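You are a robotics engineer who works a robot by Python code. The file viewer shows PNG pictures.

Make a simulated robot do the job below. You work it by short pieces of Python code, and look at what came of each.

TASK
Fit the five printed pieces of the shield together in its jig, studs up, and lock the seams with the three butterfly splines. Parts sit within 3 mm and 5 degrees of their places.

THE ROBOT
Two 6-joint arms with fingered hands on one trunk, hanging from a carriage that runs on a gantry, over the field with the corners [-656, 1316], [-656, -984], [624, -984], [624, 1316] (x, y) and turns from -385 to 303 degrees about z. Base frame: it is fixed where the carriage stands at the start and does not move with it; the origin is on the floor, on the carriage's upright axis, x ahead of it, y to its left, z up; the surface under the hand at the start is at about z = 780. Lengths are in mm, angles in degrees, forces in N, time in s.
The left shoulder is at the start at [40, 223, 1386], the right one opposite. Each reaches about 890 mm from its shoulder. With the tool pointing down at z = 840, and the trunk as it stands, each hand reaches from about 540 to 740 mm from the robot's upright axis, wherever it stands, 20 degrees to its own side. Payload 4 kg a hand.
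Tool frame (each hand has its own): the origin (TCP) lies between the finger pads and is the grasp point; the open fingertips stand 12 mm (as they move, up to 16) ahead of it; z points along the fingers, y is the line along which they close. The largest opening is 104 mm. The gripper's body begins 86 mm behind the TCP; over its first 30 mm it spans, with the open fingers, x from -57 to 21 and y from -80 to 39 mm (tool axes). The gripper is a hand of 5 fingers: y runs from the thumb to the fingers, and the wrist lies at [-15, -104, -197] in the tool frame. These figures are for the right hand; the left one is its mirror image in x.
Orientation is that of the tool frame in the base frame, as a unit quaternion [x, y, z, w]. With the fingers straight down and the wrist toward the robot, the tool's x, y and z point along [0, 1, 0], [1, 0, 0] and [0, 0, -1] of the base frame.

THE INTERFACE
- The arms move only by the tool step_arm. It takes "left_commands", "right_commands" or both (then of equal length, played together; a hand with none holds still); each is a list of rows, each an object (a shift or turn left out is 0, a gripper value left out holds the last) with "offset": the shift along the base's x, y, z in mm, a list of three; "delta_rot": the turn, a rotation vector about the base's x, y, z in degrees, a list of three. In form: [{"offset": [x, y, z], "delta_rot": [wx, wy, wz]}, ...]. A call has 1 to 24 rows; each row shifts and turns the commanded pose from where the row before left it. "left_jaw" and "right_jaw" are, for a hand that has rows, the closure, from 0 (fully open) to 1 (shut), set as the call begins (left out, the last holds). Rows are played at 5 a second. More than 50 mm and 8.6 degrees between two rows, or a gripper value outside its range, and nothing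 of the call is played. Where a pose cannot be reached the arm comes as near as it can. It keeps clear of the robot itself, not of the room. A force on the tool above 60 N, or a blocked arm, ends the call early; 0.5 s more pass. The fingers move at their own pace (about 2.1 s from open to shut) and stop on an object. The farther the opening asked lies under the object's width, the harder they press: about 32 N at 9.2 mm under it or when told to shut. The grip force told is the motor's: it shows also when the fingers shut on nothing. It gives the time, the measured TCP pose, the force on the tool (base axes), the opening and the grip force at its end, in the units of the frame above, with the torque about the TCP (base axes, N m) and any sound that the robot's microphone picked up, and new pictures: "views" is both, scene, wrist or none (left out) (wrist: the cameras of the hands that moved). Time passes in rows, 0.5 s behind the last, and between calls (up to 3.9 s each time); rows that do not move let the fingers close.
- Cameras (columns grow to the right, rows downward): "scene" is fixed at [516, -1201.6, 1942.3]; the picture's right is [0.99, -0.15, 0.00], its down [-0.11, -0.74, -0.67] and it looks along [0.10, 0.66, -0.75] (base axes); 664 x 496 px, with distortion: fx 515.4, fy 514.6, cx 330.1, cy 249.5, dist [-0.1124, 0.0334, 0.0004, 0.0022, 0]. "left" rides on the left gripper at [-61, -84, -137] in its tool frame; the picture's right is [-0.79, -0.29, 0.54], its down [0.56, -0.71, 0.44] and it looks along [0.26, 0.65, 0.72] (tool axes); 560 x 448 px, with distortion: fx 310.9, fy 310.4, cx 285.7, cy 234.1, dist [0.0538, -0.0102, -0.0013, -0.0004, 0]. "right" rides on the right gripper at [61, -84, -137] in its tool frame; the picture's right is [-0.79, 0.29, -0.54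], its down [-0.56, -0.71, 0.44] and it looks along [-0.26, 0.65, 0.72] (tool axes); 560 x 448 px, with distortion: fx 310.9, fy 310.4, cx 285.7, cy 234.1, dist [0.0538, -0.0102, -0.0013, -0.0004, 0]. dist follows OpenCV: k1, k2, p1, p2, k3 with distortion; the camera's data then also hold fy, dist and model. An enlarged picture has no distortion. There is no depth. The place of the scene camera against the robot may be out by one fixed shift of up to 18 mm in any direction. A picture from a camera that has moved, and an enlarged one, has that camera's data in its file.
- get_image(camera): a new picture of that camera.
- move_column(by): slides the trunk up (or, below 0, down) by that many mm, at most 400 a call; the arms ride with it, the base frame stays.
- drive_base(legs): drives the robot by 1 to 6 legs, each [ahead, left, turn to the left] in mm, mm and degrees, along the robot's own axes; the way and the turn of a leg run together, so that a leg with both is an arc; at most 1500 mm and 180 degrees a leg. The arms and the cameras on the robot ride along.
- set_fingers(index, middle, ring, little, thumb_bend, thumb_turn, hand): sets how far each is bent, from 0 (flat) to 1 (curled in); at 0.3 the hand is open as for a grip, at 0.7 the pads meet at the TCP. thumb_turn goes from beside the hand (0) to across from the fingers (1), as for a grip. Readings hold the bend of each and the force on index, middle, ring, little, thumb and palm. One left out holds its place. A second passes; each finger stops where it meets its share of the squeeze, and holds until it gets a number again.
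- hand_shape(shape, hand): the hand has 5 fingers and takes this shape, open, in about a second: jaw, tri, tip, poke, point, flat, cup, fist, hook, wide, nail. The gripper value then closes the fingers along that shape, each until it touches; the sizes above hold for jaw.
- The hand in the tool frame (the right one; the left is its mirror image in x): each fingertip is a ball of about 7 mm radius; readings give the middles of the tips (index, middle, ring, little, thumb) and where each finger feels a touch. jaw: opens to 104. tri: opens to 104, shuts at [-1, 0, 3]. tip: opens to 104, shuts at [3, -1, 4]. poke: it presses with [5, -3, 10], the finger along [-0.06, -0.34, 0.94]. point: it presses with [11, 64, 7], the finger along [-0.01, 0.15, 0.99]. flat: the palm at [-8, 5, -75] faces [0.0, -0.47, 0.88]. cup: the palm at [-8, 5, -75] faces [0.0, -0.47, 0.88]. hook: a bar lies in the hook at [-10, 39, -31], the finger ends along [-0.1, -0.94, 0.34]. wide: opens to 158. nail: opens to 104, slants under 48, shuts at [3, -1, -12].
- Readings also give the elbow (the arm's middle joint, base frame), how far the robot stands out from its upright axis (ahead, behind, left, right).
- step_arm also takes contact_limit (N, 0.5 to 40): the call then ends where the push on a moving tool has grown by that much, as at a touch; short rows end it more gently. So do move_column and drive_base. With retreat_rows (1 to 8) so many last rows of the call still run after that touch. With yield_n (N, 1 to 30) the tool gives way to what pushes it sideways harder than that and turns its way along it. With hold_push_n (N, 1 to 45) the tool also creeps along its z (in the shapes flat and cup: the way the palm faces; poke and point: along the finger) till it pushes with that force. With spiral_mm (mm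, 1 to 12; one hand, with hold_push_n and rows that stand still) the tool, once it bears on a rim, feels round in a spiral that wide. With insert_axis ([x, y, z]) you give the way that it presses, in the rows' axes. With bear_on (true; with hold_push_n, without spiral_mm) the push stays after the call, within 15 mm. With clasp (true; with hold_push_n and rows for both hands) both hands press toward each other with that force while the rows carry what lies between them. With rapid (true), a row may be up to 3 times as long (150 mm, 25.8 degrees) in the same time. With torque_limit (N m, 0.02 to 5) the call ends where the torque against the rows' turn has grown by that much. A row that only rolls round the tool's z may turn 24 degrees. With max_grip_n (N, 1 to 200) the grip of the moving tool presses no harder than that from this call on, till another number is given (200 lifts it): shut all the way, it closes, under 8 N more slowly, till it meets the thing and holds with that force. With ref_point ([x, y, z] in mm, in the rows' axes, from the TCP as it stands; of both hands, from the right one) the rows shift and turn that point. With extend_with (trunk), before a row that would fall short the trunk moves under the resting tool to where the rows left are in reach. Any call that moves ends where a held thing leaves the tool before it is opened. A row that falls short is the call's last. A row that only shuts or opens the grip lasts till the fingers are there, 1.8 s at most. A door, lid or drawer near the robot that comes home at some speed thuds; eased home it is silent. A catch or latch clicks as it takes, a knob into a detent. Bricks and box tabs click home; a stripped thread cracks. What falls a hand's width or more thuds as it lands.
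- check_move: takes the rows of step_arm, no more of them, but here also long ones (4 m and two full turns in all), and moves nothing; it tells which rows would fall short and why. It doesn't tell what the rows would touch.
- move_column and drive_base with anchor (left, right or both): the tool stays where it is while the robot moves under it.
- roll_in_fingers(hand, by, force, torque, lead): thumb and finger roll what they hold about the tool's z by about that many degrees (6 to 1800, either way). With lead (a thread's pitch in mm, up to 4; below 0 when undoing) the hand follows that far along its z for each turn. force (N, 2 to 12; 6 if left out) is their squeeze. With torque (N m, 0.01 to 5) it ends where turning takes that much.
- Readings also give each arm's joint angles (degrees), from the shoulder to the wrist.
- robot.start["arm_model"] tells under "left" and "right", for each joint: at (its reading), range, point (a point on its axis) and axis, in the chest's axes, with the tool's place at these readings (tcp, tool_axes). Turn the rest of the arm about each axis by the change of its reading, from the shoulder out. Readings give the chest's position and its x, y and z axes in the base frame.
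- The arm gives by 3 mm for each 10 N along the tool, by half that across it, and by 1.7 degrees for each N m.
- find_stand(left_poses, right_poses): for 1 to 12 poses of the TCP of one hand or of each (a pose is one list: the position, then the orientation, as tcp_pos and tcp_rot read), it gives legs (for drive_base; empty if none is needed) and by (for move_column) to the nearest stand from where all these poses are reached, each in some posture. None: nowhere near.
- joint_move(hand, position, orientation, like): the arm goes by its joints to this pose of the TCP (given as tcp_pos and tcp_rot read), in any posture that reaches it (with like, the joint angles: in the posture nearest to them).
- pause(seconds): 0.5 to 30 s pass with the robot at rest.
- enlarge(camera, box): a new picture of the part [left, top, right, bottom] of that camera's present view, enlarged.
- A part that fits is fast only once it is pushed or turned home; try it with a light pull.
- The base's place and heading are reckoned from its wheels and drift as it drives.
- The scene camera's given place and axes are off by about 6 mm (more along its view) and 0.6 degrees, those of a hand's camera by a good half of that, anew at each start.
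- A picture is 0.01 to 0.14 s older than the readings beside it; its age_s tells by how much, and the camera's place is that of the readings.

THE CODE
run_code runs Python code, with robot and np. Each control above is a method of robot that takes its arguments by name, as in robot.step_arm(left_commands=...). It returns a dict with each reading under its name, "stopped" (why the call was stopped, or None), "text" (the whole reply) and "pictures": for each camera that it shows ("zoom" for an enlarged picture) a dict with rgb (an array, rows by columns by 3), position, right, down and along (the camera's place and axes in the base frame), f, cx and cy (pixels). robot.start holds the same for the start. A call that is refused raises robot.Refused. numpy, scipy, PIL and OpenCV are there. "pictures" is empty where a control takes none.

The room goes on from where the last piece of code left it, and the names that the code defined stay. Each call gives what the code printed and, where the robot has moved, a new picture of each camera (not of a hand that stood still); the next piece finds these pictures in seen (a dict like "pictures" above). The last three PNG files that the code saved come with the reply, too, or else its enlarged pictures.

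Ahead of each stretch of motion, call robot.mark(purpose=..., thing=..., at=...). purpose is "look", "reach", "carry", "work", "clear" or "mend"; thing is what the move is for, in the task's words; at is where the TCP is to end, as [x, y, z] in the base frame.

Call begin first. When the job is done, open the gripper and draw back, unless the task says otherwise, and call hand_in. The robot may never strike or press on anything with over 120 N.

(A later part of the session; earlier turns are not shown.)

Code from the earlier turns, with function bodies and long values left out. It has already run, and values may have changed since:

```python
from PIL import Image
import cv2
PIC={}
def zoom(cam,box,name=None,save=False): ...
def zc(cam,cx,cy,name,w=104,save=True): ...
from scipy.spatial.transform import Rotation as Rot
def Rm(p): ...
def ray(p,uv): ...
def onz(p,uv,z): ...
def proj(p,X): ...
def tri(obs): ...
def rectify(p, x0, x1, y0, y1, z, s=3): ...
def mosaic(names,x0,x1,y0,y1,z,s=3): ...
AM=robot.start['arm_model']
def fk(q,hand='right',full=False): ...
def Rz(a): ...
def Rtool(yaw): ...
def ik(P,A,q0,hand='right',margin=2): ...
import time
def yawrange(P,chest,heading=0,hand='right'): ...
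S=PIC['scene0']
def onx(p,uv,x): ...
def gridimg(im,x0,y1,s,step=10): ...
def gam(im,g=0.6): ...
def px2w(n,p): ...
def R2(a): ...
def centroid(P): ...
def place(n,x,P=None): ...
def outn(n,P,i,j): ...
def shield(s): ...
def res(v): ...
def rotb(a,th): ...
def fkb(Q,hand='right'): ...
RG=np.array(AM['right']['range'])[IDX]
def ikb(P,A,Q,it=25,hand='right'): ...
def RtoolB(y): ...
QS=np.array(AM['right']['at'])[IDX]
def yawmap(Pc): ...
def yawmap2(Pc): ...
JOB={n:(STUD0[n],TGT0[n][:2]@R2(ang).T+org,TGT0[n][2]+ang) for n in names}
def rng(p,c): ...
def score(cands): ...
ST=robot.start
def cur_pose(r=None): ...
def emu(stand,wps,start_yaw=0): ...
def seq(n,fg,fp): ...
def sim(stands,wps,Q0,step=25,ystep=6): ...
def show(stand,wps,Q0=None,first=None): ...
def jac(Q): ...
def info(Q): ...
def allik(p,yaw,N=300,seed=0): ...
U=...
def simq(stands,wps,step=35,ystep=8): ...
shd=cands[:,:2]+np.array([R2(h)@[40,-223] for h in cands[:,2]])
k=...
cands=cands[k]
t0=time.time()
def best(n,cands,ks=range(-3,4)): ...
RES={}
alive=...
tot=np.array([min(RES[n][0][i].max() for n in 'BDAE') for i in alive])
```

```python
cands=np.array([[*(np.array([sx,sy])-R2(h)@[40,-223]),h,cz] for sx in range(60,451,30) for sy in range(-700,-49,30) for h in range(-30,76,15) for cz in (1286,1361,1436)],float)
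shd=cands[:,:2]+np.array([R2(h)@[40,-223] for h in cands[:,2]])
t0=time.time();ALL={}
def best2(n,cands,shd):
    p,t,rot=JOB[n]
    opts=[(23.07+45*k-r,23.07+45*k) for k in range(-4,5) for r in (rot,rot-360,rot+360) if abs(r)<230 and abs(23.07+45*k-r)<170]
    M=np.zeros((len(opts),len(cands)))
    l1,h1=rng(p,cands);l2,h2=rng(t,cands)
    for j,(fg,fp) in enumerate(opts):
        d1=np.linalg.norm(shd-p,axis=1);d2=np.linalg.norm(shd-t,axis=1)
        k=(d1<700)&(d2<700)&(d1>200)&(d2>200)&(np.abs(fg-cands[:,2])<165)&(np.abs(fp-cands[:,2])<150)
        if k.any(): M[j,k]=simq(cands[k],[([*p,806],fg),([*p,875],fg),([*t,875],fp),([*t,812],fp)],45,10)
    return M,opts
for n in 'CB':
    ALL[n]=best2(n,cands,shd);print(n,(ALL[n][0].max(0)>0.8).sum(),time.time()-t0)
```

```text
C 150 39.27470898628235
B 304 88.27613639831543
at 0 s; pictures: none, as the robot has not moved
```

```python
for n in 'DAE':
    ALL[n]=best2(n,cands,shd);print(n,(ALL[n][0].max(0)>0.8).sum(),time.time()-t0)
for grp in ['C','CB','CBD','CBDA','BD','BDA','DA','DAE','AE','E']:
    tot=np.min([ALL[n][0].max(0) for n in grp],0)
    print('==',grp,(tot>0.8).sum())
    for i in np.argsort(-tot)[:5]:
        print(cands[i].round(),round(tot[i],2),' | '.join(n+' '+','.join('%d>%d:%.1f'%(*o,q) for o,q in zip(ALL[n][1],ALL[n][0][:,i]) if q>0.7) for n in grp))
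```

```text
D 199 136.7734169960022
A 1012 198.472669839859
E 208 243.10158467292786
== C 150
[  87. -593.   60. 1361.] 1.45 C -58>158:1.5
[  27. -563.   60. 1361.] 1.33 C -58>158:1.3
[  57. -593.   60. 1361.] 1.32 C -58>158:1.3
[ 224. -621.   75. 1436.] 1.31 C -58>158:1.3,-13>203:0.7
[ 224. -651.   75. 1436.] 1.3 C -58>158:1.3
== CB 89
[ 224. -591.   75. 1436.] 1.3 C -58>158:1.3 | B 148>113:1.3
[ 194. -591.   75. 1436.] 1.28 C -58>158:1.3 | B 148>113:1.4
[ 194. -561.   75. 1436.] 1.27 C -58>158:1.3 | B 148>113:1.3
[ 164. -591.   75. 1436.] 1.25 C -58>158:1.2 | B 148>113:1.3
[ 164. -561.   75. 1436.] 1.25 C -58>158:1.2 | B 148>113:1.4
== CBD 3
[ 147. -383.   60. 1436.] 0.96 C -103>113:1.0,-58>158:0.9 | B 148>113:1.2 | D -58>-66:1.0
[  87. -443.   60. 1436.] 0.88 C -58>158:1.1 | B 103>68:1.0 | D -13>-21:0.9
[ 164. -681.   75. 1361.] 0.81 C -58>158:1.1 | B 148>113:1.3 | D 31>23:0.8
[ 117. -443.   60. 1436.] 0.76 C -103>113:0.9,-58>158:1.2 | B 148>113:0.9 | D -13>-21:0.8
[ 164. -621.   75. 1436.] 0.75 C -58>158:1.3 | B 103>68:0.7,148>113:1.1 | D 31>23:0.8
== CBDA 3
[ 147. -383.   60. 1436.] 0.96 C -103>113:1.0,-58>158:0.9 | B 148>113:1.2 | D -58>-66:1.0 | A 156>-21:1.1,-68>113:1.0,-23>158:1.4
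[  87. -443.   60. 1436.] 0.88 C -58>158:1.1 | B 103>68:1.0 | D -13>-21:0.9 | A 111>-66:1.2,156>-21:1.4,-68>113:0.8,-23>158:1.0
[ 164. -681.   75. 1361.] 0.81 C -58>158:1.1 | B 148>113:1.3 | D 31>23:0.8 | A 156>-21:1.2,-23>158:1.1
[ 117. -443.   60. 1436.] 0.76 C -103>113:0.9,-58>158:1.2 | B 148>113:0.9 | D -13>-21:0.8 | A 111>-66:1.2,156>-21:1.3,-68>113:0.8,-23>158:1.2
[ 164. -621.   75. 1436.] 0.75 C -58>158:1.3 | B 103>68:0.7,148>113:1.1 | D 31>23:0.8 | A 156>-21:1.3,-23>158:0.9
== BD 13
[ 194. -681.   75. 1361.] 1.08 B 148>113:1.3 | D 31>23:1.1
[  24. -121.   45. 1436.] 0.99 B -31>-66:1.0 | D -58>-66:1.0
[   4.  -17.   30. 1361.] 0.98 B -31>-66:1.0 | D -58>-66:1.0
[ 147. -383.   60. 1436.] 0.96 B 148>113:1.2 | D -58>-66:1.0
[  24.  -91.   45. 1436.] 0.93 B -31>-66:0.9 | D -58>-66:0.9
== BDA 9
[  24. -121.   45. 1436.] 0.99 B -31>-66:1.0 | D -58>-66:1.0 | A -113>68:1.0
[ 147. -383.   60. 1436.] 0.96 B 148>113:1.2 | D -58>-66:1.0 | A 156>-21:1.1,-68>113:1.0,-23>158:1.4
[  24. -151.   45. 1436.] 0.92 B -31>-66:0.9 | D -58>-66:1.1 | A -113>68:1.1,-68>113:0.9
[  -6. -151.   45. 1436.] 0.89 B -31>-66:0.9 | D -58>-66:1.0 | A -113>68:1.1,-68>113:0.9
[  87. -443.   60. 1436.] 0.88 B 103>68:1.0 | D -13>-21:0.9 | A 111>-66:1.2,156>-21:1.4,-68>113:0.8,-23>158:1.0
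== DA 133
[ 184. -227.   30. 1436.] 1.27 D 121>113:1.3 | A -68>113:1.5
[  94. -257.   30. 1436.] 1.24 D 76>68:1.2 | A -68>113:1.3
[   4. -287.   30. 1361.] 1.23 D 76>68:1.2 | A -68>113:1.3
[ 154. -257.   30. 1436.] 1.2 D 121>113:1.2 | A -68>113:1.4
[  94. -287.   30. 1361.] 1.17 D 121>113:1.2 | A -68>113:1.5
== DAE 27
[  94. -257.   30. 1436.] 1.24 D 76>68:1.2 | A -68>113:1.3 | E -98>113:1.3
[ 154. -257.   30. 1436.] 1.2 D 121>113:1.2 | A -68>113:1.4 | E -98>113:1.2
[ 124. -227.   30. 1436.] 1.13 D 76>68:1.1 | A -68>113:1.5 | E -98>113:1.3
[  64. -287.   30. 1436.] 1.1 D 76>68:1.1 | A -68>113:1.1 | E -98>113:1.3
[ 114. -361.   45. 1436.] 1.09 D 121>113:1.1 | A -68>113:1.5,-23>158:1.0 | E -98>113:1.4
== AE 166
[ 114. -361.   45. 1436.] 1.36 A -68>113:1.5,-23>158:1.0 | E -98>113:1.4
[ 319.   66.  -15. 1361.] 1.36 A -113>68:1.6 | E -143>68:1.4
[  84. -361.   45. 1436.] 1.34 A -68>113:1.4 | E -98>113:1.3,-53>158:0.9
[ 124. -257.   30. 1436.] 1.33 A -68>113:1.5 | E -98>113:1.3
[  94. -257.   30. 1436.] 1.32 A -68>113:1.3 | E -98>113:1.3
== E 208
[  -6. -135.   15. 1361.] 1.36 E -98>113:1.4
[ 114. -361.   45. 1436.] 1.36 E -98>113:1.4
[ 319.   66.  -15. 1361.] 1.36 E -143>68:1.4
[  94. -287.   30. 1436.] 1.35 E -98>113:1.3,-53>158:0.8
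[  84. -361.   45. 1436.] 1.34 E -98>113:1.3,-53>158:0.9
at 0 s; pictures: none, as the robot has not moved
```

```python
def qopt(n,fg):
    M,o=ALL[n];j=[k for k,x in enumerate(o) if abs(x[0]-fg)<3];return M[j].max(0)
for gC,gB in [(-58.5,103.3),(-58.5,58.3),(-103.5,103.3),(-103.5,58.3),(-103.5,-31.7),(76.5,-31.7),(31.5,-31.7),(76.5,13.3)]:
    tot=np.minimum(qopt('C',gC),qopt('B',gB));print('==',gC,gB)
    for i in np.argsort(-tot)[:6]:
        if tot[i]>0.5: print(cands[i].round(),round(tot[i],2),qopt('C',gC)[i].round(2),qopt('B',gB)[i].round(2))
```

```text
== -58.5 103.3
[  27. -563.   60. 1361.] 1.12 1.33 1.12
[  87. -413.   60. 1436.] 1.08 1.1 1.08
[  27. -533.   60. 1361.] 1.07 1.07 1.28
[  87. -443.   60. 1436.] 1.02 1.11 1.02
[  74. -621.   75. 1436.] 0.97 0.97 1.02
[  74. -681.   75. 1361.] 0.96 1.16 0.96
== -58.5 58.3
[ -33. -503.   60. 1361.] 0.89 0.89 1.02
[ -33. -533.   60. 1361.] 0.79 0.79 1.09
[ -33. -473.   60. 1361.] 0.79 0.93 0.79
[ 104. -621.   75. 1436.] 0.7 1.13 0.7
[  27. -443.   60. 1436.] 0.69 0.81 0.69
[ -63. -563.   60. 1286.] 0.68 0.68 1.28
== -103.5 103.3
[  57. -473.   60. 1361.] 0.9 1.03 0.9
[ 117. -383.   60. 1436.] 0.73 0.89 0.73
[  84. -271.   45. 1361.] 0.73 0.85 0.73
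[  57. -503.   60. 1361.] 0.7 0.7 0.93
[  57. -443.   60. 1361.] 0.65 1.04 0.65
[  24. -331.   45. 1286.] 0.6 0.6 0.89
== -103.5 58.3
== -103.5 -31.7
== 76.5 -31.7
== 31.5 -31.7
== 76.5 13.3
at 0 s; pictures: none, as the robot has not moved
```

```python
cands2=np.array([[bx,by,h,cz] for bx in range(40,181,20) for by in range(-480,-319,20) for h in (44,48,52,56,60) for cz in (1410,1436,1462,1488)],float)
OP={'C':[(-58.5,158.1),(-103.5,113.1)],'E':[(-98.5,113.1),(-53.5,158.1)],'B':[(103.3,68.1),(58.3,23.1),(148.3,113.1)],'D':[(-13.5,-21.9),(31.5,23.1),(76.5,68.1),(-58.5,-66.9),(121.5,113.1)],'A':[(-68.6,113.1),(-23.6,158.1),(111.4,-66.9),(156.4,-21.9)]}
t0=time.time();R_={};alive=np.arange(len(cands2))
for n,op in OP.items():
    p,t,_=JOB[n];M=np.zeros((len(op),len(cands2)))
    for j,(fg,fp) in enumerate(op): M[j,alive]=simq(cands2[alive],[([*p,806],fg),([*p,870],fg),([*t,870],fp),([*t,812],fp)],45,10)
    R_[n]=M;alive=alive[M.max(0)[alive]>0.5];print(n,len(alive))
tot=np.min([R_[n].max(0) for n in OP],0)
for i in np.argsort(-tot)[:14]:
    print(cands2[i],round(tot[i],2),' | '.join(n+' '+','.join('%d>%d:%.2f'%(*o,q) for o,q in zip(OP[n],R_[n][:,i]) if q>0.5) for n in OP))
print(time.time()-t0)
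```

```text
C 958
E 504
B 144
D 105
A 105
[ 140. -460.   60. 1462.] 0.94 C -58>158:1.20,-103>113:0.92 | E -53>158:0.96 | B 148>113:0.94 | D 121>113:0.97 | A -68>113:1.41,-23>158:1.09,111>-66:0.82,156>-21:0.68
[ 160. -360.   52. 1462.] 0.93 C -58>158:1.14,-103>113:0.94 | E -98>113:1.02 | B 148>113:0.93 | D 121>113:1.07 | A -68>113:1.50,-23>158:1.35
[ 140. -340.   48. 1436.] 0.88 C -58>158:0.79,-103>113:0.97 | E -98>113:0.88 | B 148>113:0.90 | D 121>113:0.89 | A -68>113:1.59,-23>158:1.16
[ 180. -360.   56. 1488.] 0.88 C -58>158:0.87,-103>113:0.88 | E -98>113:0.90 | B 148>113:0.91 | D 121>113:1.11 | A -68>113:1.40,-23>158:1.29
[ 120. -460.   56. 1436.] 0.87 C -58>158:1.28,-103>113:0.95 | E -53>158:1.08 | B 148>113:0.90 | D 121>113:0.87 | A -68>113:1.13,-23>158:1.09,111>-66:0.52
[ 140. -440.   56. 1462.] 0.84 C -58>158:1.19,-103>113:0.88 | E -53>158:0.98 | B 148>113:0.84 | D 121>113:0.98 | A -68>113:1.48,-23>158:1.07
[ 180. -340.   52. 1488.] 0.81 C -58>158:0.97,-103>113:0.83 | E -98>113:0.95 | B 148>113:0.81 | D 121>113:1.28 | A -68>113:1.40,-23>158:1.27
[ 160. -440.   60. 1488.] 0.81 C -58>158:1.12,-103>113:0.83 | E -53>158:0.81 | B 148>113:0.83 | D 31>23:0.50,121>113:0.97 | A -68>113:1.38,-23>158:1.05,111>-66:0.66,156>-21:0.54
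[ 100. -480.   60. 1410.] 0.8 C -58>158:1.36,-103>113:1.06 | E -98>113:0.55,-53>158:1.01 | B 148>113:1.01 | D -13>-21:0.80 | A -23>158:1.23,111>-66:1.16,156>-21:1.22
[ 140. -400.   56. 1462.] 0.8 C -58>158:1.18,-103>113:0.87 | E -98>113:1.03 | B 148>113:0.80 | D 121>113:1.04 | A -68>113:1.49,-23>158:1.23,111>-66:0.80,156>-21:0.67
[  60. -440.   56. 1410.] 0.8 C -58>158:1.23 | E -53>158:0.89 | B 103>68:0.91 | D -13>-21:0.80 | A -68>113:0.69,-23>158:0.63,111>-66:1.34,156>-21:1.51
[ 120. -440.   56. 1436.] 0.79 C -58>158:1.27,-103>113:0.96 | E -98>113:0.53,-53>158:0.82 | B 148>113:0.90 | D 121>113:0.79 | A -68>113:1.14,-23>158:1.20,111>-66:0.72,156>-21:0.57
[ 140. -460.   56. 1436.] 0.77 C -58>158:1.32,-103>113:0.94 | E -53>158:0.98 | B 148>113:0.77 | D 121>113:0.79 | A -68>113:1.04,-23>158:1.24
[ 160. -400.   60. 1488.] 0.76 C -58>158:0.99,-103>113:0.82 | E -98>113:0.77 | B 148>113:0.76 | D 121>113:1.06 | A -68>113:1.39,-23>158:1.18,111>-66:1.03,156>-21:0.91
21.707804918289185
at 0 s; pictures: none, as the robot has not moved
```

```python
c3=np.array([[bx,by,h,cz] for bx in range(0,141,15) for by in range(-580,-369,15) for h in (56,60,64,68) for cz in (1386,1411,1436)],float)
def piecepath(n,fg,fp,zh=872):
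    p,t,_=JOB[n];return [([*p,zh+15],fg),([*p,806],fg),([*p,zh],fg),([*t,zh],fp),([*t,812],fp),([*t,zh],fp)]
qC=simq(c3,piecepath('C',-58.5,158.1),45,10);k=qC>0.8
qB=np.zeros(len(c3));qB[k]=simq(c3[k],piecepath('C',-58.5,158.1)[-2:]+piecepath('B',103.3,68.1),45,10)
tot=np.minimum(qC,qB)
for cz in (1386,1411,1436):
    for i in [i for i in np.argsort(-tot) if c3[i,3]==cz][:5]: print(c3[i],qC[i].round(2),qB[i].round(2))
c4=np.array([[bx,by,h,cz] for bx in range(20,181,20) for by in range(-400,-199,20) for h in (25,30,35,40,45) for cz in (1386,1411,1436)],float)
qD=np.array([simq(c4,piecepath('D',a,b),45,10) for a,b in [(76.5,68.1),(121.5,113.1),(31.5,23.1)]])
qA=simq(c4,piecepath('A',-68.6,113.1),45,10);qE=simq(c4,piecepath('E',-98.5,113.1),45,10)
tot=np.min([qD.max(0),qA,qE],0)
for cz in (1386,1411,1436):
    for i in [i for i in np.argsort(-tot) if c4[i,3]==cz][:5]: print(c4[i],qD[:,i].round(2),qA[i].round(2),qE[i].round(2))
```

```text
[  60. -580.   64. 1386.] 1.13 1.13
[  60. -565.   64. 1386.] 1.13 1.23
[  60. -550.   64. 1386.] 1.12 1.25
[  60. -535.   64. 1386.] 1.12 1.12
[  45. -520.   60. 1386.] 1.09 1.15
[  90. -580.   68. 1411.] 1.08 1.11
[  75. -550.   64. 1411.] 1.05 1.06
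[  75. -535.   64. 1411.] 1.05 1.17
[  75. -520.   64. 1411.] 1.05 1.22
[  75. -580.   68. 1411.] 1.05 1.2
[ 105. -565.   68. 1436.] 1.01 1.09
[ 105. -580.   68. 1436.] 1.01 1.02
[ 105. -550.   68. 1436.] 1.01 1.01
[  90. -520.   64. 1436.] 0.99 1.0
[  90. -535.   68. 1436.] 0.99 1.08
[  40. -240.   25. 1386.] [ 1.08  0.   -0.63] 1.37 1.12
[  20. -280.   30. 1386.] [ 1.19  0.   -0.05] 1.27 1.08
[  40. -280.   30. 1386.] [1.13 0.   0.  ] 1.45 1.0
[  60. -240.   25. 1386.] [0.99 0.   0.  ] 1.46 1.02
[ 100. -300.   30. 1386.] [0.   1.27 0.  ] 1.03 0.97
[  60. -280.   30. 1411.] [1.2  0.   0.16] 1.34 1.18
[ 100. -300.   35. 1411.] [0.   1.18 0.  ] 1.38 1.17
[ 140. -260.   30. 1411.] [0.   1.17 0.  ] 1.38 1.16
[  60. -260.   30. 1411.] [1.16 0.   0.  ] 1.34 1.16
[ 120. -280.   30. 1411.] [0.   1.15 0.  ] 1.33 1.17
[ 140. -300.   35. 1436.] [0.   1.16 0.  ] 1.29 1.16
[  60. -320.   35. 1436.] [ 1.15  0.   -0.17] 1.19 1.15
[  60. -340.   35. 1436.] [1.15 0.   0.17] 1.13 1.17
[ 140. -280.   35. 1436.] [0.   1.13 0.  ] 1.29 1.15
[  60. -300.   35. 1436.] [1.12 0.   0.  ] 1.23 1.14
at 0 s; pictures: none, as the robot has not moved
```

```python
from scipy.interpolate import CubicSpline, PchipInterpolator
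st1=(55,-545,63,1386.5)
def c2w(st,p): return Rz(st[2])@np.array(p,float)+[st[0],st[1],st[3]]
wp=[(c2w(st1,[480,-490,-450]),63-8),(c2w(st1,[410,-610,-490]),63-60),([*JOB['C'][0],890],-58.5)]
full=wp+piecepath('C',-58.5,158.1)[1:]+piecepath('B',103.3,68.1)
show(st1,full)
print(emu(st1,full))
st2=(35,-260,28,1386.5)
pre=[(c2w(st2,[490,-480,-460]),28)]
f2=pre+piecepath('D',76.5,68.1)+piecepath('A',-68.6,113.1)
show(st2,f2);print(emu(st2,f2))
f3=pre+piecepath('A',-68.6,113.1)[-1:]+piecepath('E',-98.5,113.1)
show(st2,f3);print(emu(st2,f3))
```

```text
[ 710. -340.  936.] 55 Q [ -2.  40.  99.  30. -59.  16.] e 0.0 sv 51 dq 21 mg 32 [  59. -442. -266.]
[ 785. -457.  896.] 3 Q [ -7.  41.  88.   7. -65.  69.] e 0.0 sv 86 dq 8 mg 45 [  39. -449. -261.]
[ 783. -622.  890.] -58 Q [-16.  51.  85.  20. -91. 123.] e 0.0 sv 58 dq 6 mg 24 [  11. -491. -216.]
[ 783. -622.  806.] -58 Q [ -5.  38.  65.   6. -79. 116.] e 0.0 sv 68 dq 8 mg 27 [  48. -437. -272.]
[ 783. -622.  872.] -58 Q [-13.  48.  82.  17. -89. 121.] e 0.0 sv 65 dq 9 mg 26 [  17. -478. -232.]
[ 477. -212.  872.] 158 Q [  22.    7.   78.   44. -102.  -89.] e 0.0 sv 67 dq 8 mg 13 [ 198. -266. -304.]
[ 477. -212.  812.] 158 Q [ 24.   6.  63.  42. -93. -97.] e 0.0 sv 76 dq 8 mg 17 [ 209. -260. -299.]
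[ 477. -212.  872.] 158 Q [  22.    7.   78.   44. -102.  -89.] e 0.0 sv 87 dq 8 mg 13 [ 198. -266. -304.]
[ 717. -485.  887.] 103 Q [-19.  65.  84. 103. -47. -66.] e 0.0 sv 52 dq 5 mg 15 [  23. -536. -146.]
[ 717. -485.  806.] 103 Q [ -5.  49.  67.  92. -56. -77.] e 0.0 sv 55 dq 7 mg 52 [  51. -485. -225.]
[ 717. -485.  872.] 103 Q [-16.  62.  81. 100. -50. -67.] e 0.0 sv 56 dq 8 mg 50 [  24. -526. -165.]
[ 521. -106.  872.] 68 Q [ 20.  -6.  74.  -3. -58.  -4.] e 0.0 sv 59 dq 8 mg 17 [ 188. -189. -310.]
[ 521. -106.  812.] 68 Q [ 22.  -5.  61.  -2. -46.  -4.] e 0.0 sv 79 dq 7 mg 18 [ 195. -193. -307.]
[ 521. -106.  872.] 68 Q [ 20.  -6.  74.  -3. -58.  -4.] e 0.0 sv 88 dq 7 mg 17 [ 188. -189. -310.]
every row is in reach
right fingertips at the last pose, as now bent (base frame): [[658.0, -200.0, 869.0], [661.0, -221.0, 868.0], [663.0, -242.0, 872.0], [661.0, -266.0, 890.0], [542.0, -221.0, 870.0]]
[ 693. -454.  926.] 28 Q [  0.  38.  96.  36. -58.   5.] e 0.0 sv 48 dq 19 mg 31 [  71. -436. -271.]
[ 603. -609.  887.] 76 Q [-16.  65.  79. 108. -55. -78.] e 0.0 sv 49 dq 13 mg 47 [  29. -536. -146.]
[ 603. -609.  806.] 76 Q [ -2.  50.  60.  95. -64. -89.] e 0.0 sv 49 dq 8 mg 51 [  64. -487. -222.]
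[ 603. -609.  872.] 76 Q [-14.  62.  76. 105. -57. -80.] e 0.0 sv 52 dq 9 mg 52 [  31. -527. -164.]
[ 640. -125.  872.] 68 Q [ 25.  -4.  72.  20. -68. -42.] e 0.0 sv 56 dq 6 mg 19 [ 213. -197. -298.]
[ 640. -125.  812.] 68 Q [ 27.  -4.  58.  23. -57. -47.] e 0.0 sv 83 dq 8 mg 19 [ 223. -200. -292.]
[ 640. -125.  872.] 68 Q [ 25.  -4.  72.  20. -68. -42.] e 0.0 sv 94 dq 8 mg 19 [ 213. -197. -298.]
[ 588. -425.  887.] -69 Q [  5.   4.  90. -33. -98.  92.] e 0.0 sv 94 dq 7 mg 17 [ 101. -248. -339.]
[ 588. -425.  806.] -69 Q [  5.   3.  75. -33. -86. 100.] e 0.0 sv 107 dq 6 mg 21 [ 103. -244. -339.]
[ 588. -425.  872.] -69 Q [  5.   4.  88. -33. -96.  94.] e 0.0 sv 110 dq 7 mg 19 [ 100. -247. -339.]
[ 616. -242.  872.] 113 Q [ 26.  11.  71.  47. -95. -84.] e 0.0 sv 85 dq 7 mg 20 [ 216. -288. -290.]
[ 616. -242.  812.] 113 Q [ 29.  10.  55.  45. -86. -94.] e 0.0 sv 61 dq 9 mg 24 [ 232. -280. -282.]
[ 616. -242.  872.] 113 Q [ 26.  11.  71.  47. -95. -84.] e 0.0 sv 75 dq 9 mg 20 [ 216. -288. -290.]
every row is in reach
right fingertips at the last pose, as now bent (base frame): [[514.0, -198.0, 869.0], [535.0, -199.0, 868.0], [555.0, -201.0, 872.0], [579.0, -207.0, 890.0], [515.0, -316.0, 870.0]]
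[ 693. -454.  926.] 28 Q [  0.  38.  96.  36. -58.   5.] e 0.0 sv 48 dq 19 mg 31 [  71. -436. -271.]
[ 616. -242.  872.] 113 Q [ 26.  11.  71.  47. -95. -84.] e 0.0 sv 85 dq 7 mg 20 [ 216. -288. -290.]
[ 446. -660.  887.] -98 Q [ -37.   48.  115.   19. -103.  147.] e 0.0 sv 42 dq 8 mg 12 [ -76. -479. -201.]
[ 446. -660.  806.] -98 Q [-27.  32.  97.   3. -94. 135.] e 0.0 sv 57 dq 7 mg 14 [ -68. -404. -274.]
[ 446. -660.  872.] -98 Q [ -35.   44.  112.   14. -102.  144.] e 0.0 sv 50 dq 8 mg 13 [ -78. -461. -221.]
[ 559. -175.  872.] 113 Q [ 21.   0.  80.  37. -96. -79.] e 0.0 sv 54 dq 7 mg 14 [ 192. -225. -310.]
[ 559. -175.  812.] 113 Q [ 23.   0.  67.  37. -87. -87.] e 0.0 sv 86 dq 7 mg 23 [ 200. -225. -306.]
[ 559. -175.  872.] 113 Q [ 21.   0.  80.  37. -96. -79.] e 0.0 sv 96 dq 7 mg 19 [ 192. -225. -310.]
every row is in reach
right fingertips at the last pose, as now bent (base frame): [[495.0, -112.0, 869.0], [516.0, -112.0, 868.0], [537.0, -114.0, 872.0], [560.0, -120.0, 890.0], [496.0, -229.0, 870.0]]
at 0 s; pictures: scene
```

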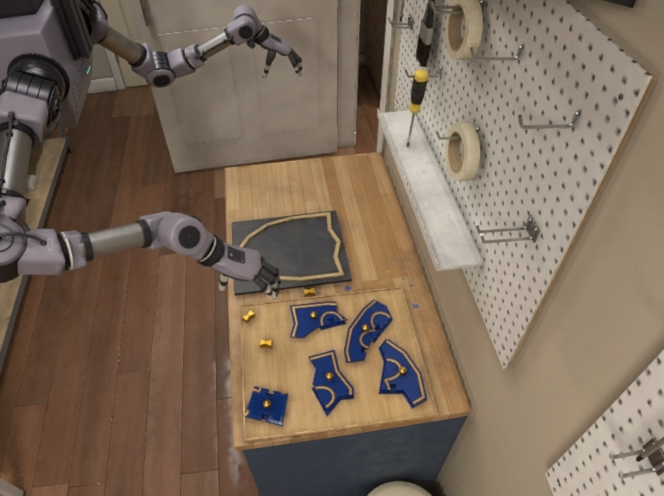

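```python
print(onz(S,[(68,140),(15,310)],780),onz(S,[(68,140),(15,310)],300))
POSE={}   # tool pose and stand for each hand picture
STAND=0
def tag(name,r=None):
    P,A=cur_pose(r);POSE[name]=(P,A,STAND)
def tiles(prefix,boxes,save=False):
    for i,b in enumerate(boxes):
        zoom('right',b,prefix+str(i),save);tag(prefix+str(i))
for n in ['rA','rB','rS','rJ','right0']: tag(n)
tiles('r0_',[[0,0,160,128],[0,130,160,258],[230,340,365,448],[230,230,340,318]])
def leg(st_from,st_to):
    d=R2(-st_from[2])@(np.array(st_to[:2])-np.array(st_from[:2]));th=st_to[2]-st_from[2]
    k=1 if abs(th)<1e-3 else np.radians(th/2)/np.sin(np.radians(th/2))
    v=k*R2(-th/2)@d;return [float(v[0]),float(v[1]),float(th)]
L=leg(ST['robot x, y, heading'],st1);print(L)
robot.mark(purpose='reach',thing='tip piece of the shield',at=[783,-622,810])
ST=robot.drive_base(legs=[L]);STAND=1
print(ST['text'])
```

```text
[[-257.26  542.09  780.  ]
 [-253.65 -271.87  780.  ]] [[-576.6  1262.19  300.  ]
 [-571.49  112.09  300.  ]]
[-252.88721792999738, -521.4199790965448, 63.0]
t: 3.6
left_tcp_pos: [-59.4, 167.4, 1022.9]
left_tcp_rot: [0.23, 0.973, 0.0, 0.0]
left_contact_force: [-0.4, 0.5, 0.3]
left_wrist_torque: [0.02, 0.05, -0.01]
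left_grip_width: 103.8
left_finger_force: 0.1
left_shape: jaw
left_bend: [0.3, 0.3, 0.3, 0.3, 0.3, 0.98]
left_finger forces: [0.0, 0.0, 0.0, 0.1, 0.1, 0.0]
left_fingertips: [[-11.0, 57.6, 2.6], [9.9, 60.1, 3.9], [31.1, 59.0, -0.6], [54.9, 55.1, -18.4], [-0.1, -58.8, 1.6]]
left_joint angles: [24.3, 24.6, 0.0, 90.9, 24.6, -78.0, 0.4]
left_elbow: [-186.3, -213.7, 1115.2]
right_tcp_pos: [676.8, -375.1, 1022.0]
right_tcp_rot: [0.231, 0.973, 0.001, 0.0]
right_contact_force: [0.3, 0.4, -0.5]
right_wrist_torque: [0.02, -0.01, 0.03]
right_grip_width: 103.5
right_finger_force: 0.0
right_shape: jaw
right_bend: [0.3, 0.3, 0.3, 0.3, 0.3, 0.98]
right_finger forces: [0.0, 0.0, 0.1, 0.0, 0.0, 0.0]
right_fingertips: [[11.0, 58.2, 3.3], [-9.8, 59.4, 4.5], [-31.5, 58.9, 0.2], [-54.9, 55.4, -17.9], [0.2, -59.6, 2.2]]
right_joint angles: [-27.0, 76.4, 0.0, 117.6, 40.1, -41.5, 42.7]
right_elbow: [569.0, -774.4, 1298.2]
trunk travel left (down, up): [-559.0, 241.0]
robot x, y, heading: [55.5, -551.7, 63.8]
stands out: [668.0, 94.0, 487.0, 632.0]
chest position: [54.7, -552.3, 1385.3]
chest axes: [[0.4483, 0.8939, 0.0], [-0.8939, 0.4483, -0.0001], [-0.0001, 0.0, 1.0]]
cut short: leg 1
at 4 s; pictures: scene, right, left, 039_zoom.png, 040_zoom.png, 041_zoom.png
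```

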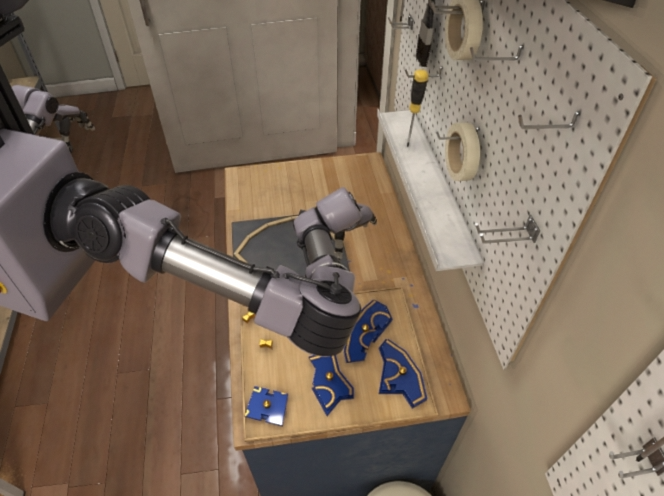

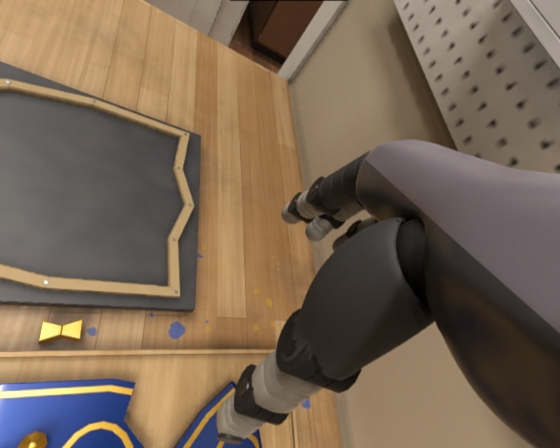

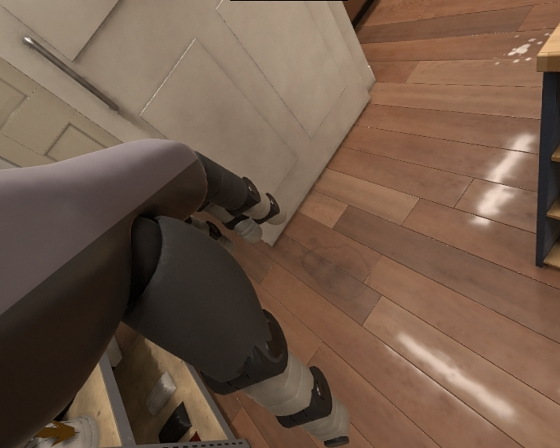

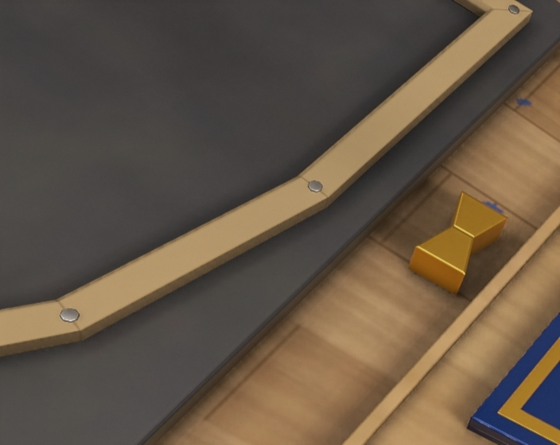

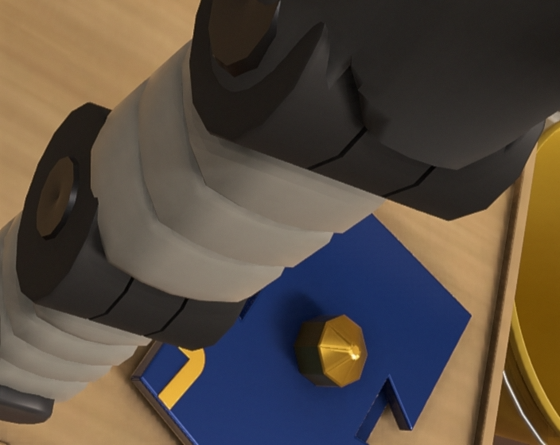

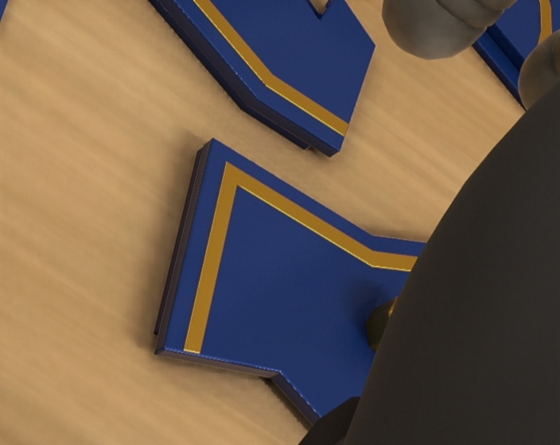

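```python
def stitch(zs,F=1000.):
    W,H=int(F*1.84),int(F*1.48);cx,cy=F*0.93,F*0.76
    out=np.zeros((H,W,3),np.uint8);Wt=np.zeros((H,W),np.float32)
    U,V_=np.meshgrid(np.arange(W,dtype=np.float32),np.arange(H,dtype=np.float32))
    for z in zs:
        mx=((U-cx)/F*z['f']+z['cx']).astype(np.float32);my=((V_-cy)/F*z['f']+z['cy']).astype(np.float32)
        h,w=z['rgb'].shape[:2]
        wt=np.minimum(np.minimum(mx,w-1-mx),np.minimum(my,h-1-my))
        src=z['rgb']
        if z['f']>1.3*F: src=cv2.GaussianBlur(src,(0,0),0.4*z['f']/F)
        im=cv2.remap(src,mx,my,cv2.INTER_CUBIC);k=wt>Wt;out[k]=im[k];Wt[k]=wt[k]
    p={a:np.array(zs[0][a],float) for a in ('position','right','down','along')};p.update(f=F,cx=cx,cy=cy,rgb=out)
    return p
VIEW={}
def snap(name,cols=(0,1,2),rows=(0,1,2)):
    zs=[]
    for j in rows:
        for i in cols:
            x0=[0,170,360][i] ;y0=[0,144,288][j]
            if i==2 and j>0: continue
            zs.append(zoom('right',[x0,y0,x0+200,y0+160]))
    p=stitch(zs);PIC[name]=p;P,A=cur_pose()
    VIEW[name]=dict(P=P,A=A,stand=STAND)
    return p
PIC['v0']=stitch([PIC[n] for n in ['rA','rB','rS','rJ','r0_0','r0_1','r0_2','r0_3']]);VIEW['v0']=dict(P=POSE['rA'][0],A=POSE['rA'][1],stand=0)
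snap('v1')
zc('scene',262,255,'sJ3',save=False)
Image.fromarray(np.hstack([cv2.resize(PIC[n]['rgb'],None,fx=.5,fy=.5,interpolation=cv2.INTER_AREA) for n in ('v0','v1')])).save('vv.png')
Image.fromarray(PIC['sJ3']['rgb']).save('sJ3.png')
```

```text
at 4 s; pictures: vv.png, sJ3.png
```

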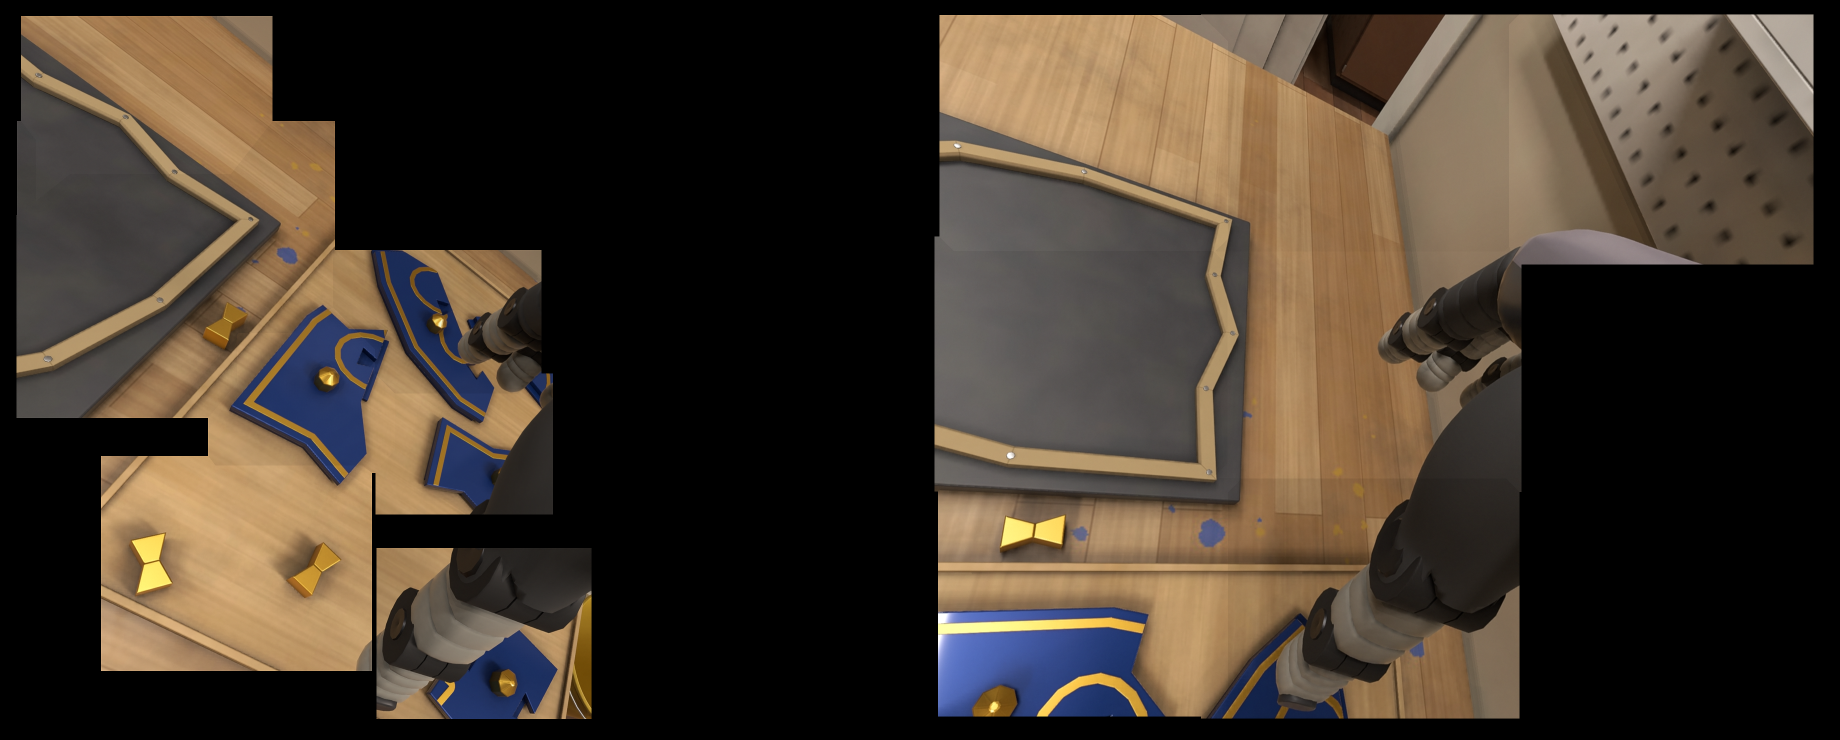

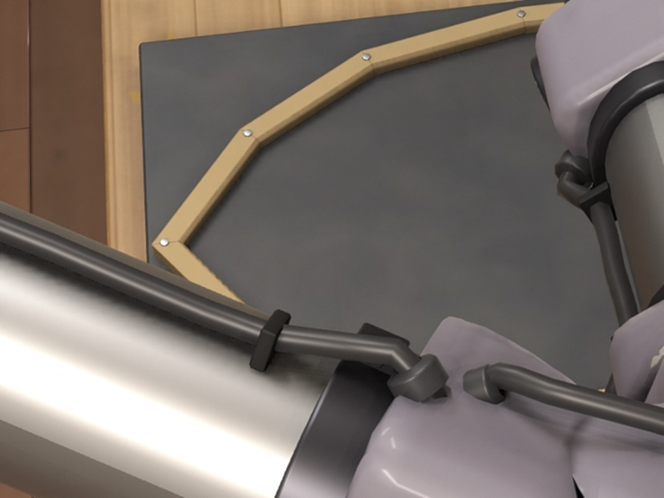

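```python
def yawof(A): return np.degrees(np.arctan2(A[1,1],A[0,1]))
CMD={'P':cur_pose()[0].copy(),'A':cur_pose()[1].copy()}
def sync():
    P,A=cur_pose();CMD['P']=P.copy();CMD['A']=A.copy()
def brief(r):
    P,A=cur_pose(r);tl=np.degrees(np.arccos(np.clip(-A[2,2],-1,1)))
    print('t',r['t'],'P',P,'yaw %.2f tilt %.2f'%(yawof(A),tl),'F',r['right_contact_force'],'T',r['right_wrist_torque'],'w',r['right_grip_width'],'gf',r['right_finger_force'],'stop',r['stopped'],'chestz',r['chest position'][2])
    extra=[l for l in r['text'].split('\n') if not any(l.startswith(k) for k in ('t:','left_','right_','trunk travel','robot x','stands out','chest '))]
    if extra: print('  ',extra)
def plan(wps,vmax=38,wmax=8.0,ease=True,smooth=True):
    """wps: list of (p,yaw); yaws are unwrapped relative to the present yaw"""
    y0=yawof(CMD['A']);y0+=360*round((YAW[0]-y0)/360)
    K=np.array([[*CMD['P'],y0]]+[[*p,y] for p,y in wps],float)
    seg=np.maximum(np.linalg.norm(np.diff(K[:,:3],axis=0),axis=1)/vmax,np.abs(np.diff(K[:,3]))/wmax)+1e-3
    s=np.r_[0,np.cumsum(seg)]
    f=PchipInterpolator(s,K) if (smooth and len(K)>2) else (lambda t:np.array([np.interp(t,s,K[:,i]) for i in range(4)]).T)
    D=f(np.linspace(0,s[-1],600))
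    c=np.r_[0,np.cumsum(np.maximum(np.linalg.norm(np.diff(D[:,:3],axis=0),axis=1)/vmax,np.abs(np.diff(D[:,3]))/wmax)+1e-9)]
    T=c[-1];n=1
    while True:
        w=np.minimum(np.minimum(np.arange(1,n+1)/2.,np.arange(n,0,-1)/2.5),1) if ease else np.ones(n)
        if w.sum()>=T: break
        n+=1
    u=np.cumsum(w)/w.sum()*T
    return np.array([np.interp(u,c,D[:,i]) for i in range(4)]).T
YAW=[63.3]
def rows_of(path,tilt=None):
    P=CMD['P'];A=CMD['A'];rows=[]
    for q in path:
        An=Rtool(q[3]) if tilt is None else tilt@Rtool(q[3])
        rows.append(dict(offset=[float(v) for v in q[:3]-P],delta_rot=[float(v) for v in Rot.from_matrix(An@A.T).as_rotvec(degrees=True)]))
        P=q[:3];A=An
    return rows,P,A
def go(wps,jaw=None,vmax=38,wmax=8.0,hold=0,tilt=None,ease=True,smooth=True,**kw):
    global ST
    path=plan(wps,vmax,wmax,ease,smooth)
    if hold: path=np.vstack([path]+[path[-1:]]*hold)
    nch=int(np.ceil(len(path)/24))
    for ch in np.array_split(path,nch):
        rows,P,A=rows_of(ch,tilt)
        a=dict(right_commands=rows,**kw)
        if jaw is not None: a['right_jaw']=float(jaw)
        ST=robot.step_arm(**a);brief(ST)
        if ST['stopped']:
            sync();YAW[0]+=(yawof(CMD['A'])-ch[-1,3]+180)%360-180+ch[-1,3]-YAW[0];return False
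        CMD['P']=P.copy();CMD['A']=A.copy();YAW[0]=ch[-1,3]
    return True
def chk(wps,**kw):
    path=plan(wps,**kw);print(len(path),'rows')
    if len(path)>24: path=path[np.linspace(0,len(path)-1,24).round().astype(int)]
    print(robot.check_move(right_commands=rows_of(path)[0])['text'].split('\n')[0])
st1=(54.7,-552.3,63.37,1385.3)
wp=[(c2w(st1,[480,-490,-450]),55),(c2w(st1,[410,-610,-490]),3),([*JOB['C'][0],885],-58.5)]
chk(wp)
robot.mark(purpose='reach',thing='tip piece of the shield',at=[783,-622,810])
ST=robot.hand_shape(shape='tip',hand='right');brief(ST);print(ST['right_fingertips'],ST['right_bend'])
go(wp,jaw=0.6)
print(ST['right_fingertips'],ST['right_bend'],ST['right_joint angles'])
snap('v2');Image.fromarray(PIC['v2']['rgb']).save('v.png')
```

```text
19 rows
every row is in reach
t 4.5 P [ 676.8 -375.2 1022. ] yaw 63.29 tilt 0.11 F [-0.4, -0.2, 0.4] T [0.01, 0.01, 0.01] w 99.1 gf 0.0 stop None chestz 1385.3
[[10.7, 57.9, 3.6], [-9.8, -4.7, -42.8], [-25.8, -7.3, -52.0], [-42.8, -10.2, -56.2], [0.2, -59.6, 2.2]] [0.32, 0.9, 0.93, 0.93, 0.3, 0.98]
t 8.8 P [ 784.6 -621.7  886.3] yaw -58.42 tilt 0.16 F [-0.3, -0.5, 0.0] T [-0.01, -0.02, 0.0] w 41.8 gf 0.1 stop None chestz 1385.3
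   ["right joints allow a turn about the tool's z of: [80.0, -70.0]"]
[[7.9, 26.8, 3.6], [-10.0, -3.9, -47.1], [-25.4, -7.2, -54.8], [-40.6, -9.1, -61.7], [0.0, -29.1, 2.9]] [0.55, 0.93, 0.95, 0.96, 0.55, 1.0] [-14.5, 50.1, 0.0, 84.6, 19.1, -90.9, 122.6]
at 9 s; pictures: scene, right, v.png
```

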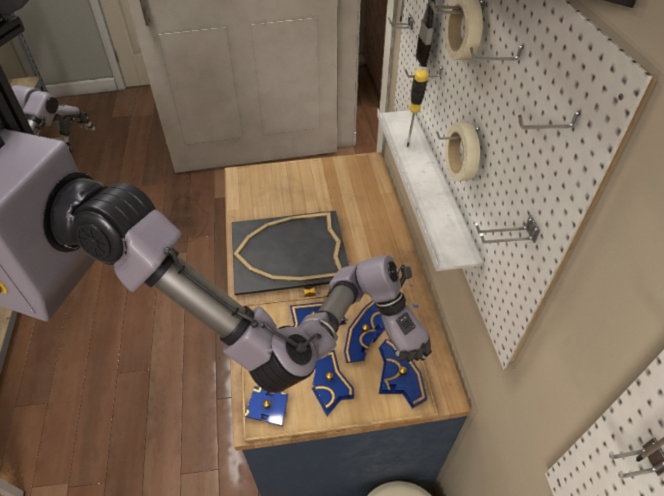

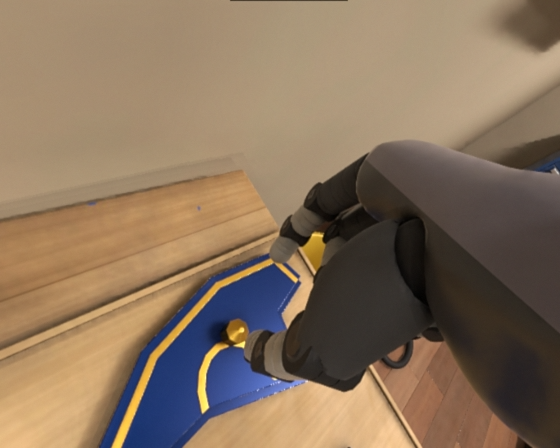

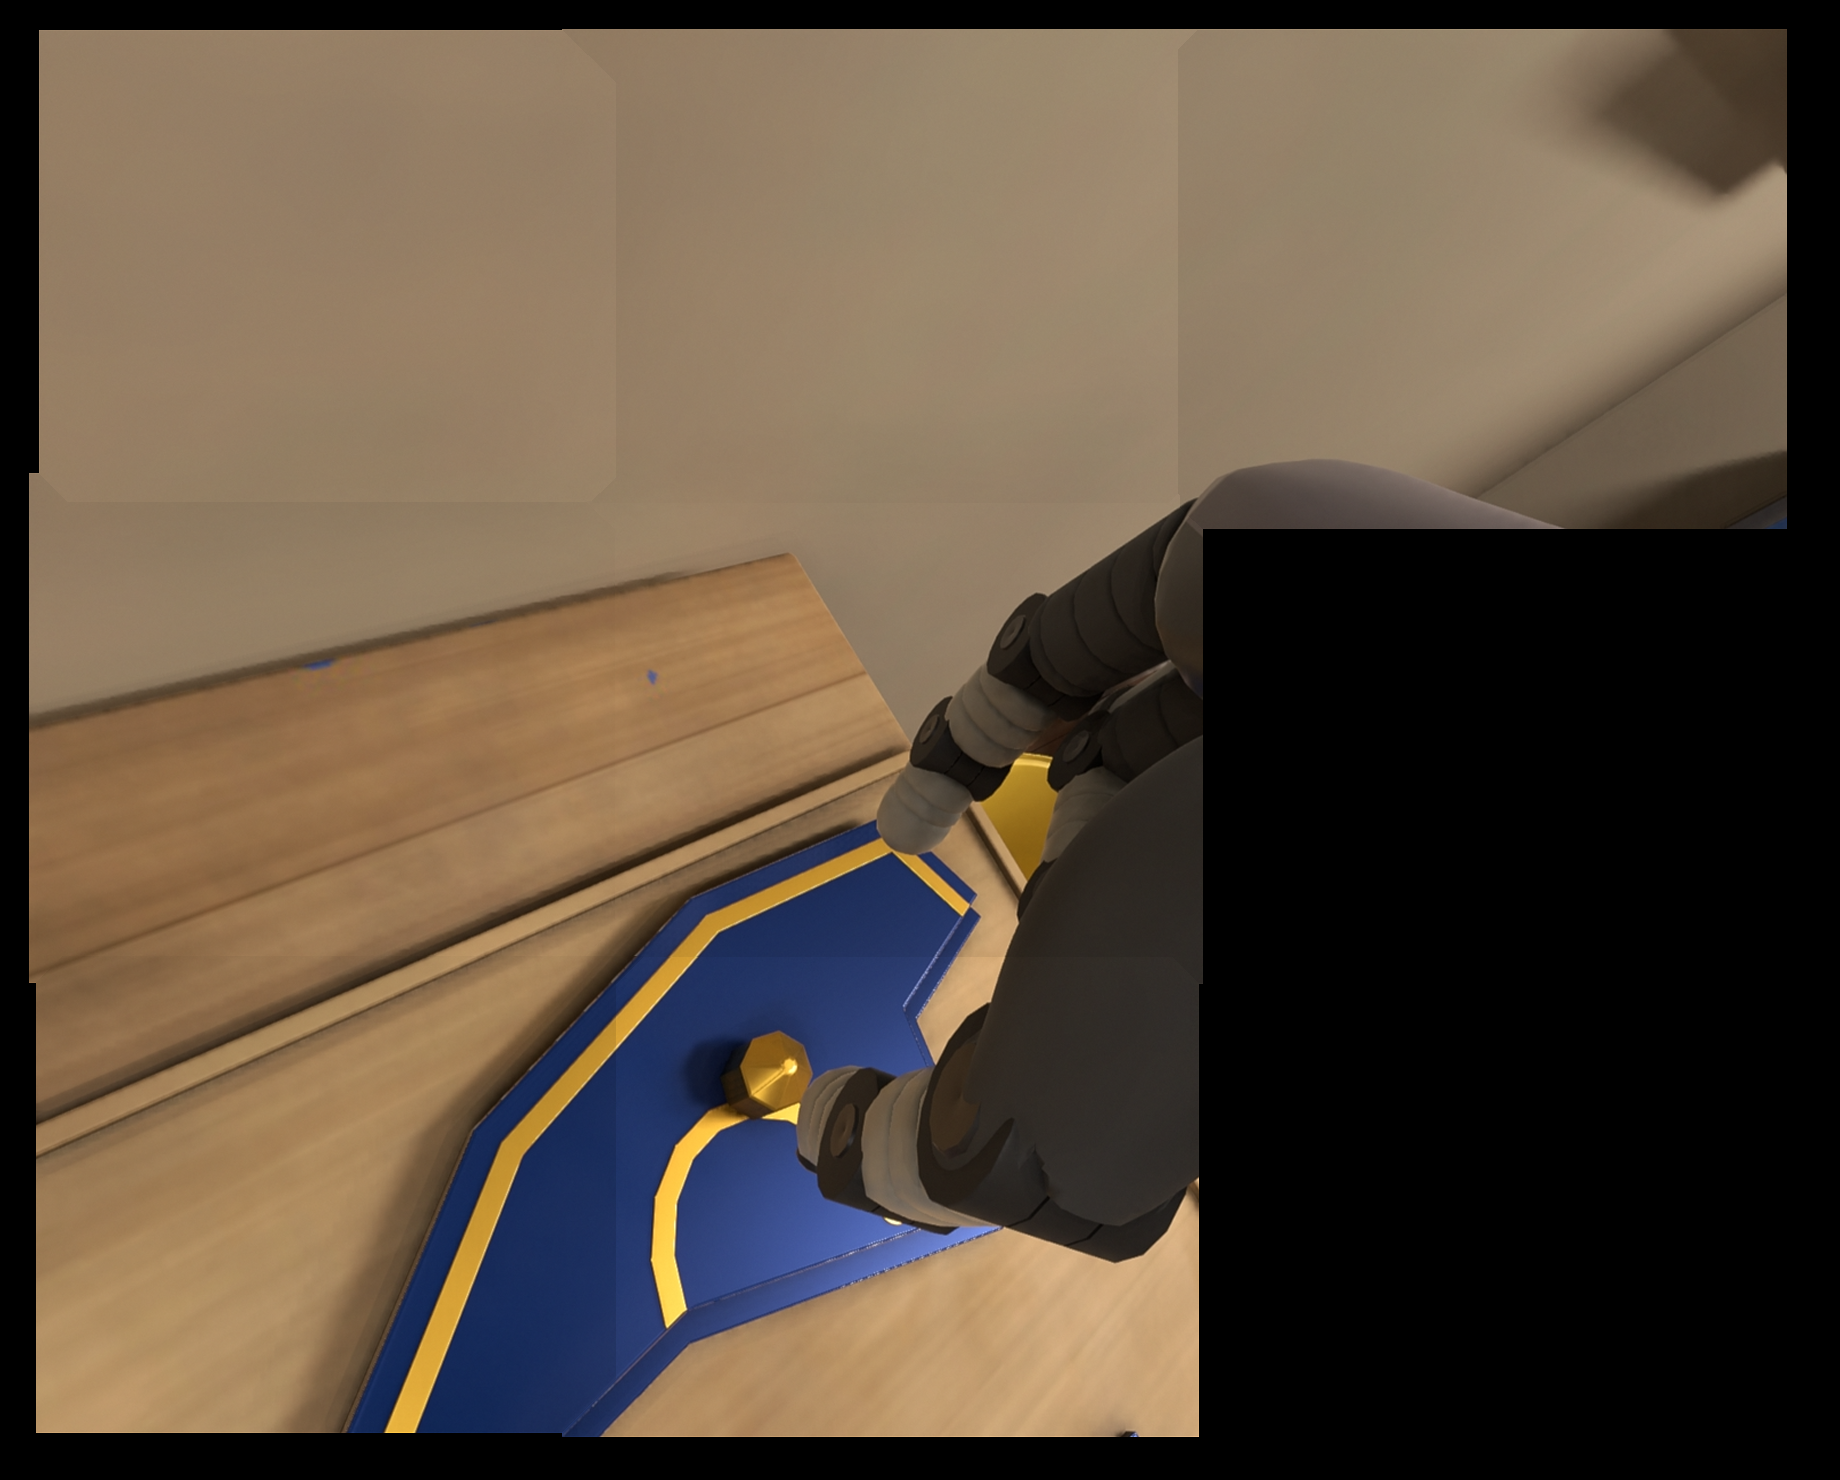

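```python
zc('scene',266,252,'sJ4',save=False);zc('scene',305,248,'sJ5',save=False)
from scipy.ndimage import map_coordinates, gaussian_filter, gaussian_filter1d
from matplotlib.path import Path as MPath
```

```text
Traceback (most recent call last):
  File "code30", line 4, in <module>
    from matplotlib.path import Path as MPath
ModuleNotFoundError: No module named 'matplotlib'
at 9 s; pictures: 063_zoom.png, 064_zoom.png
```

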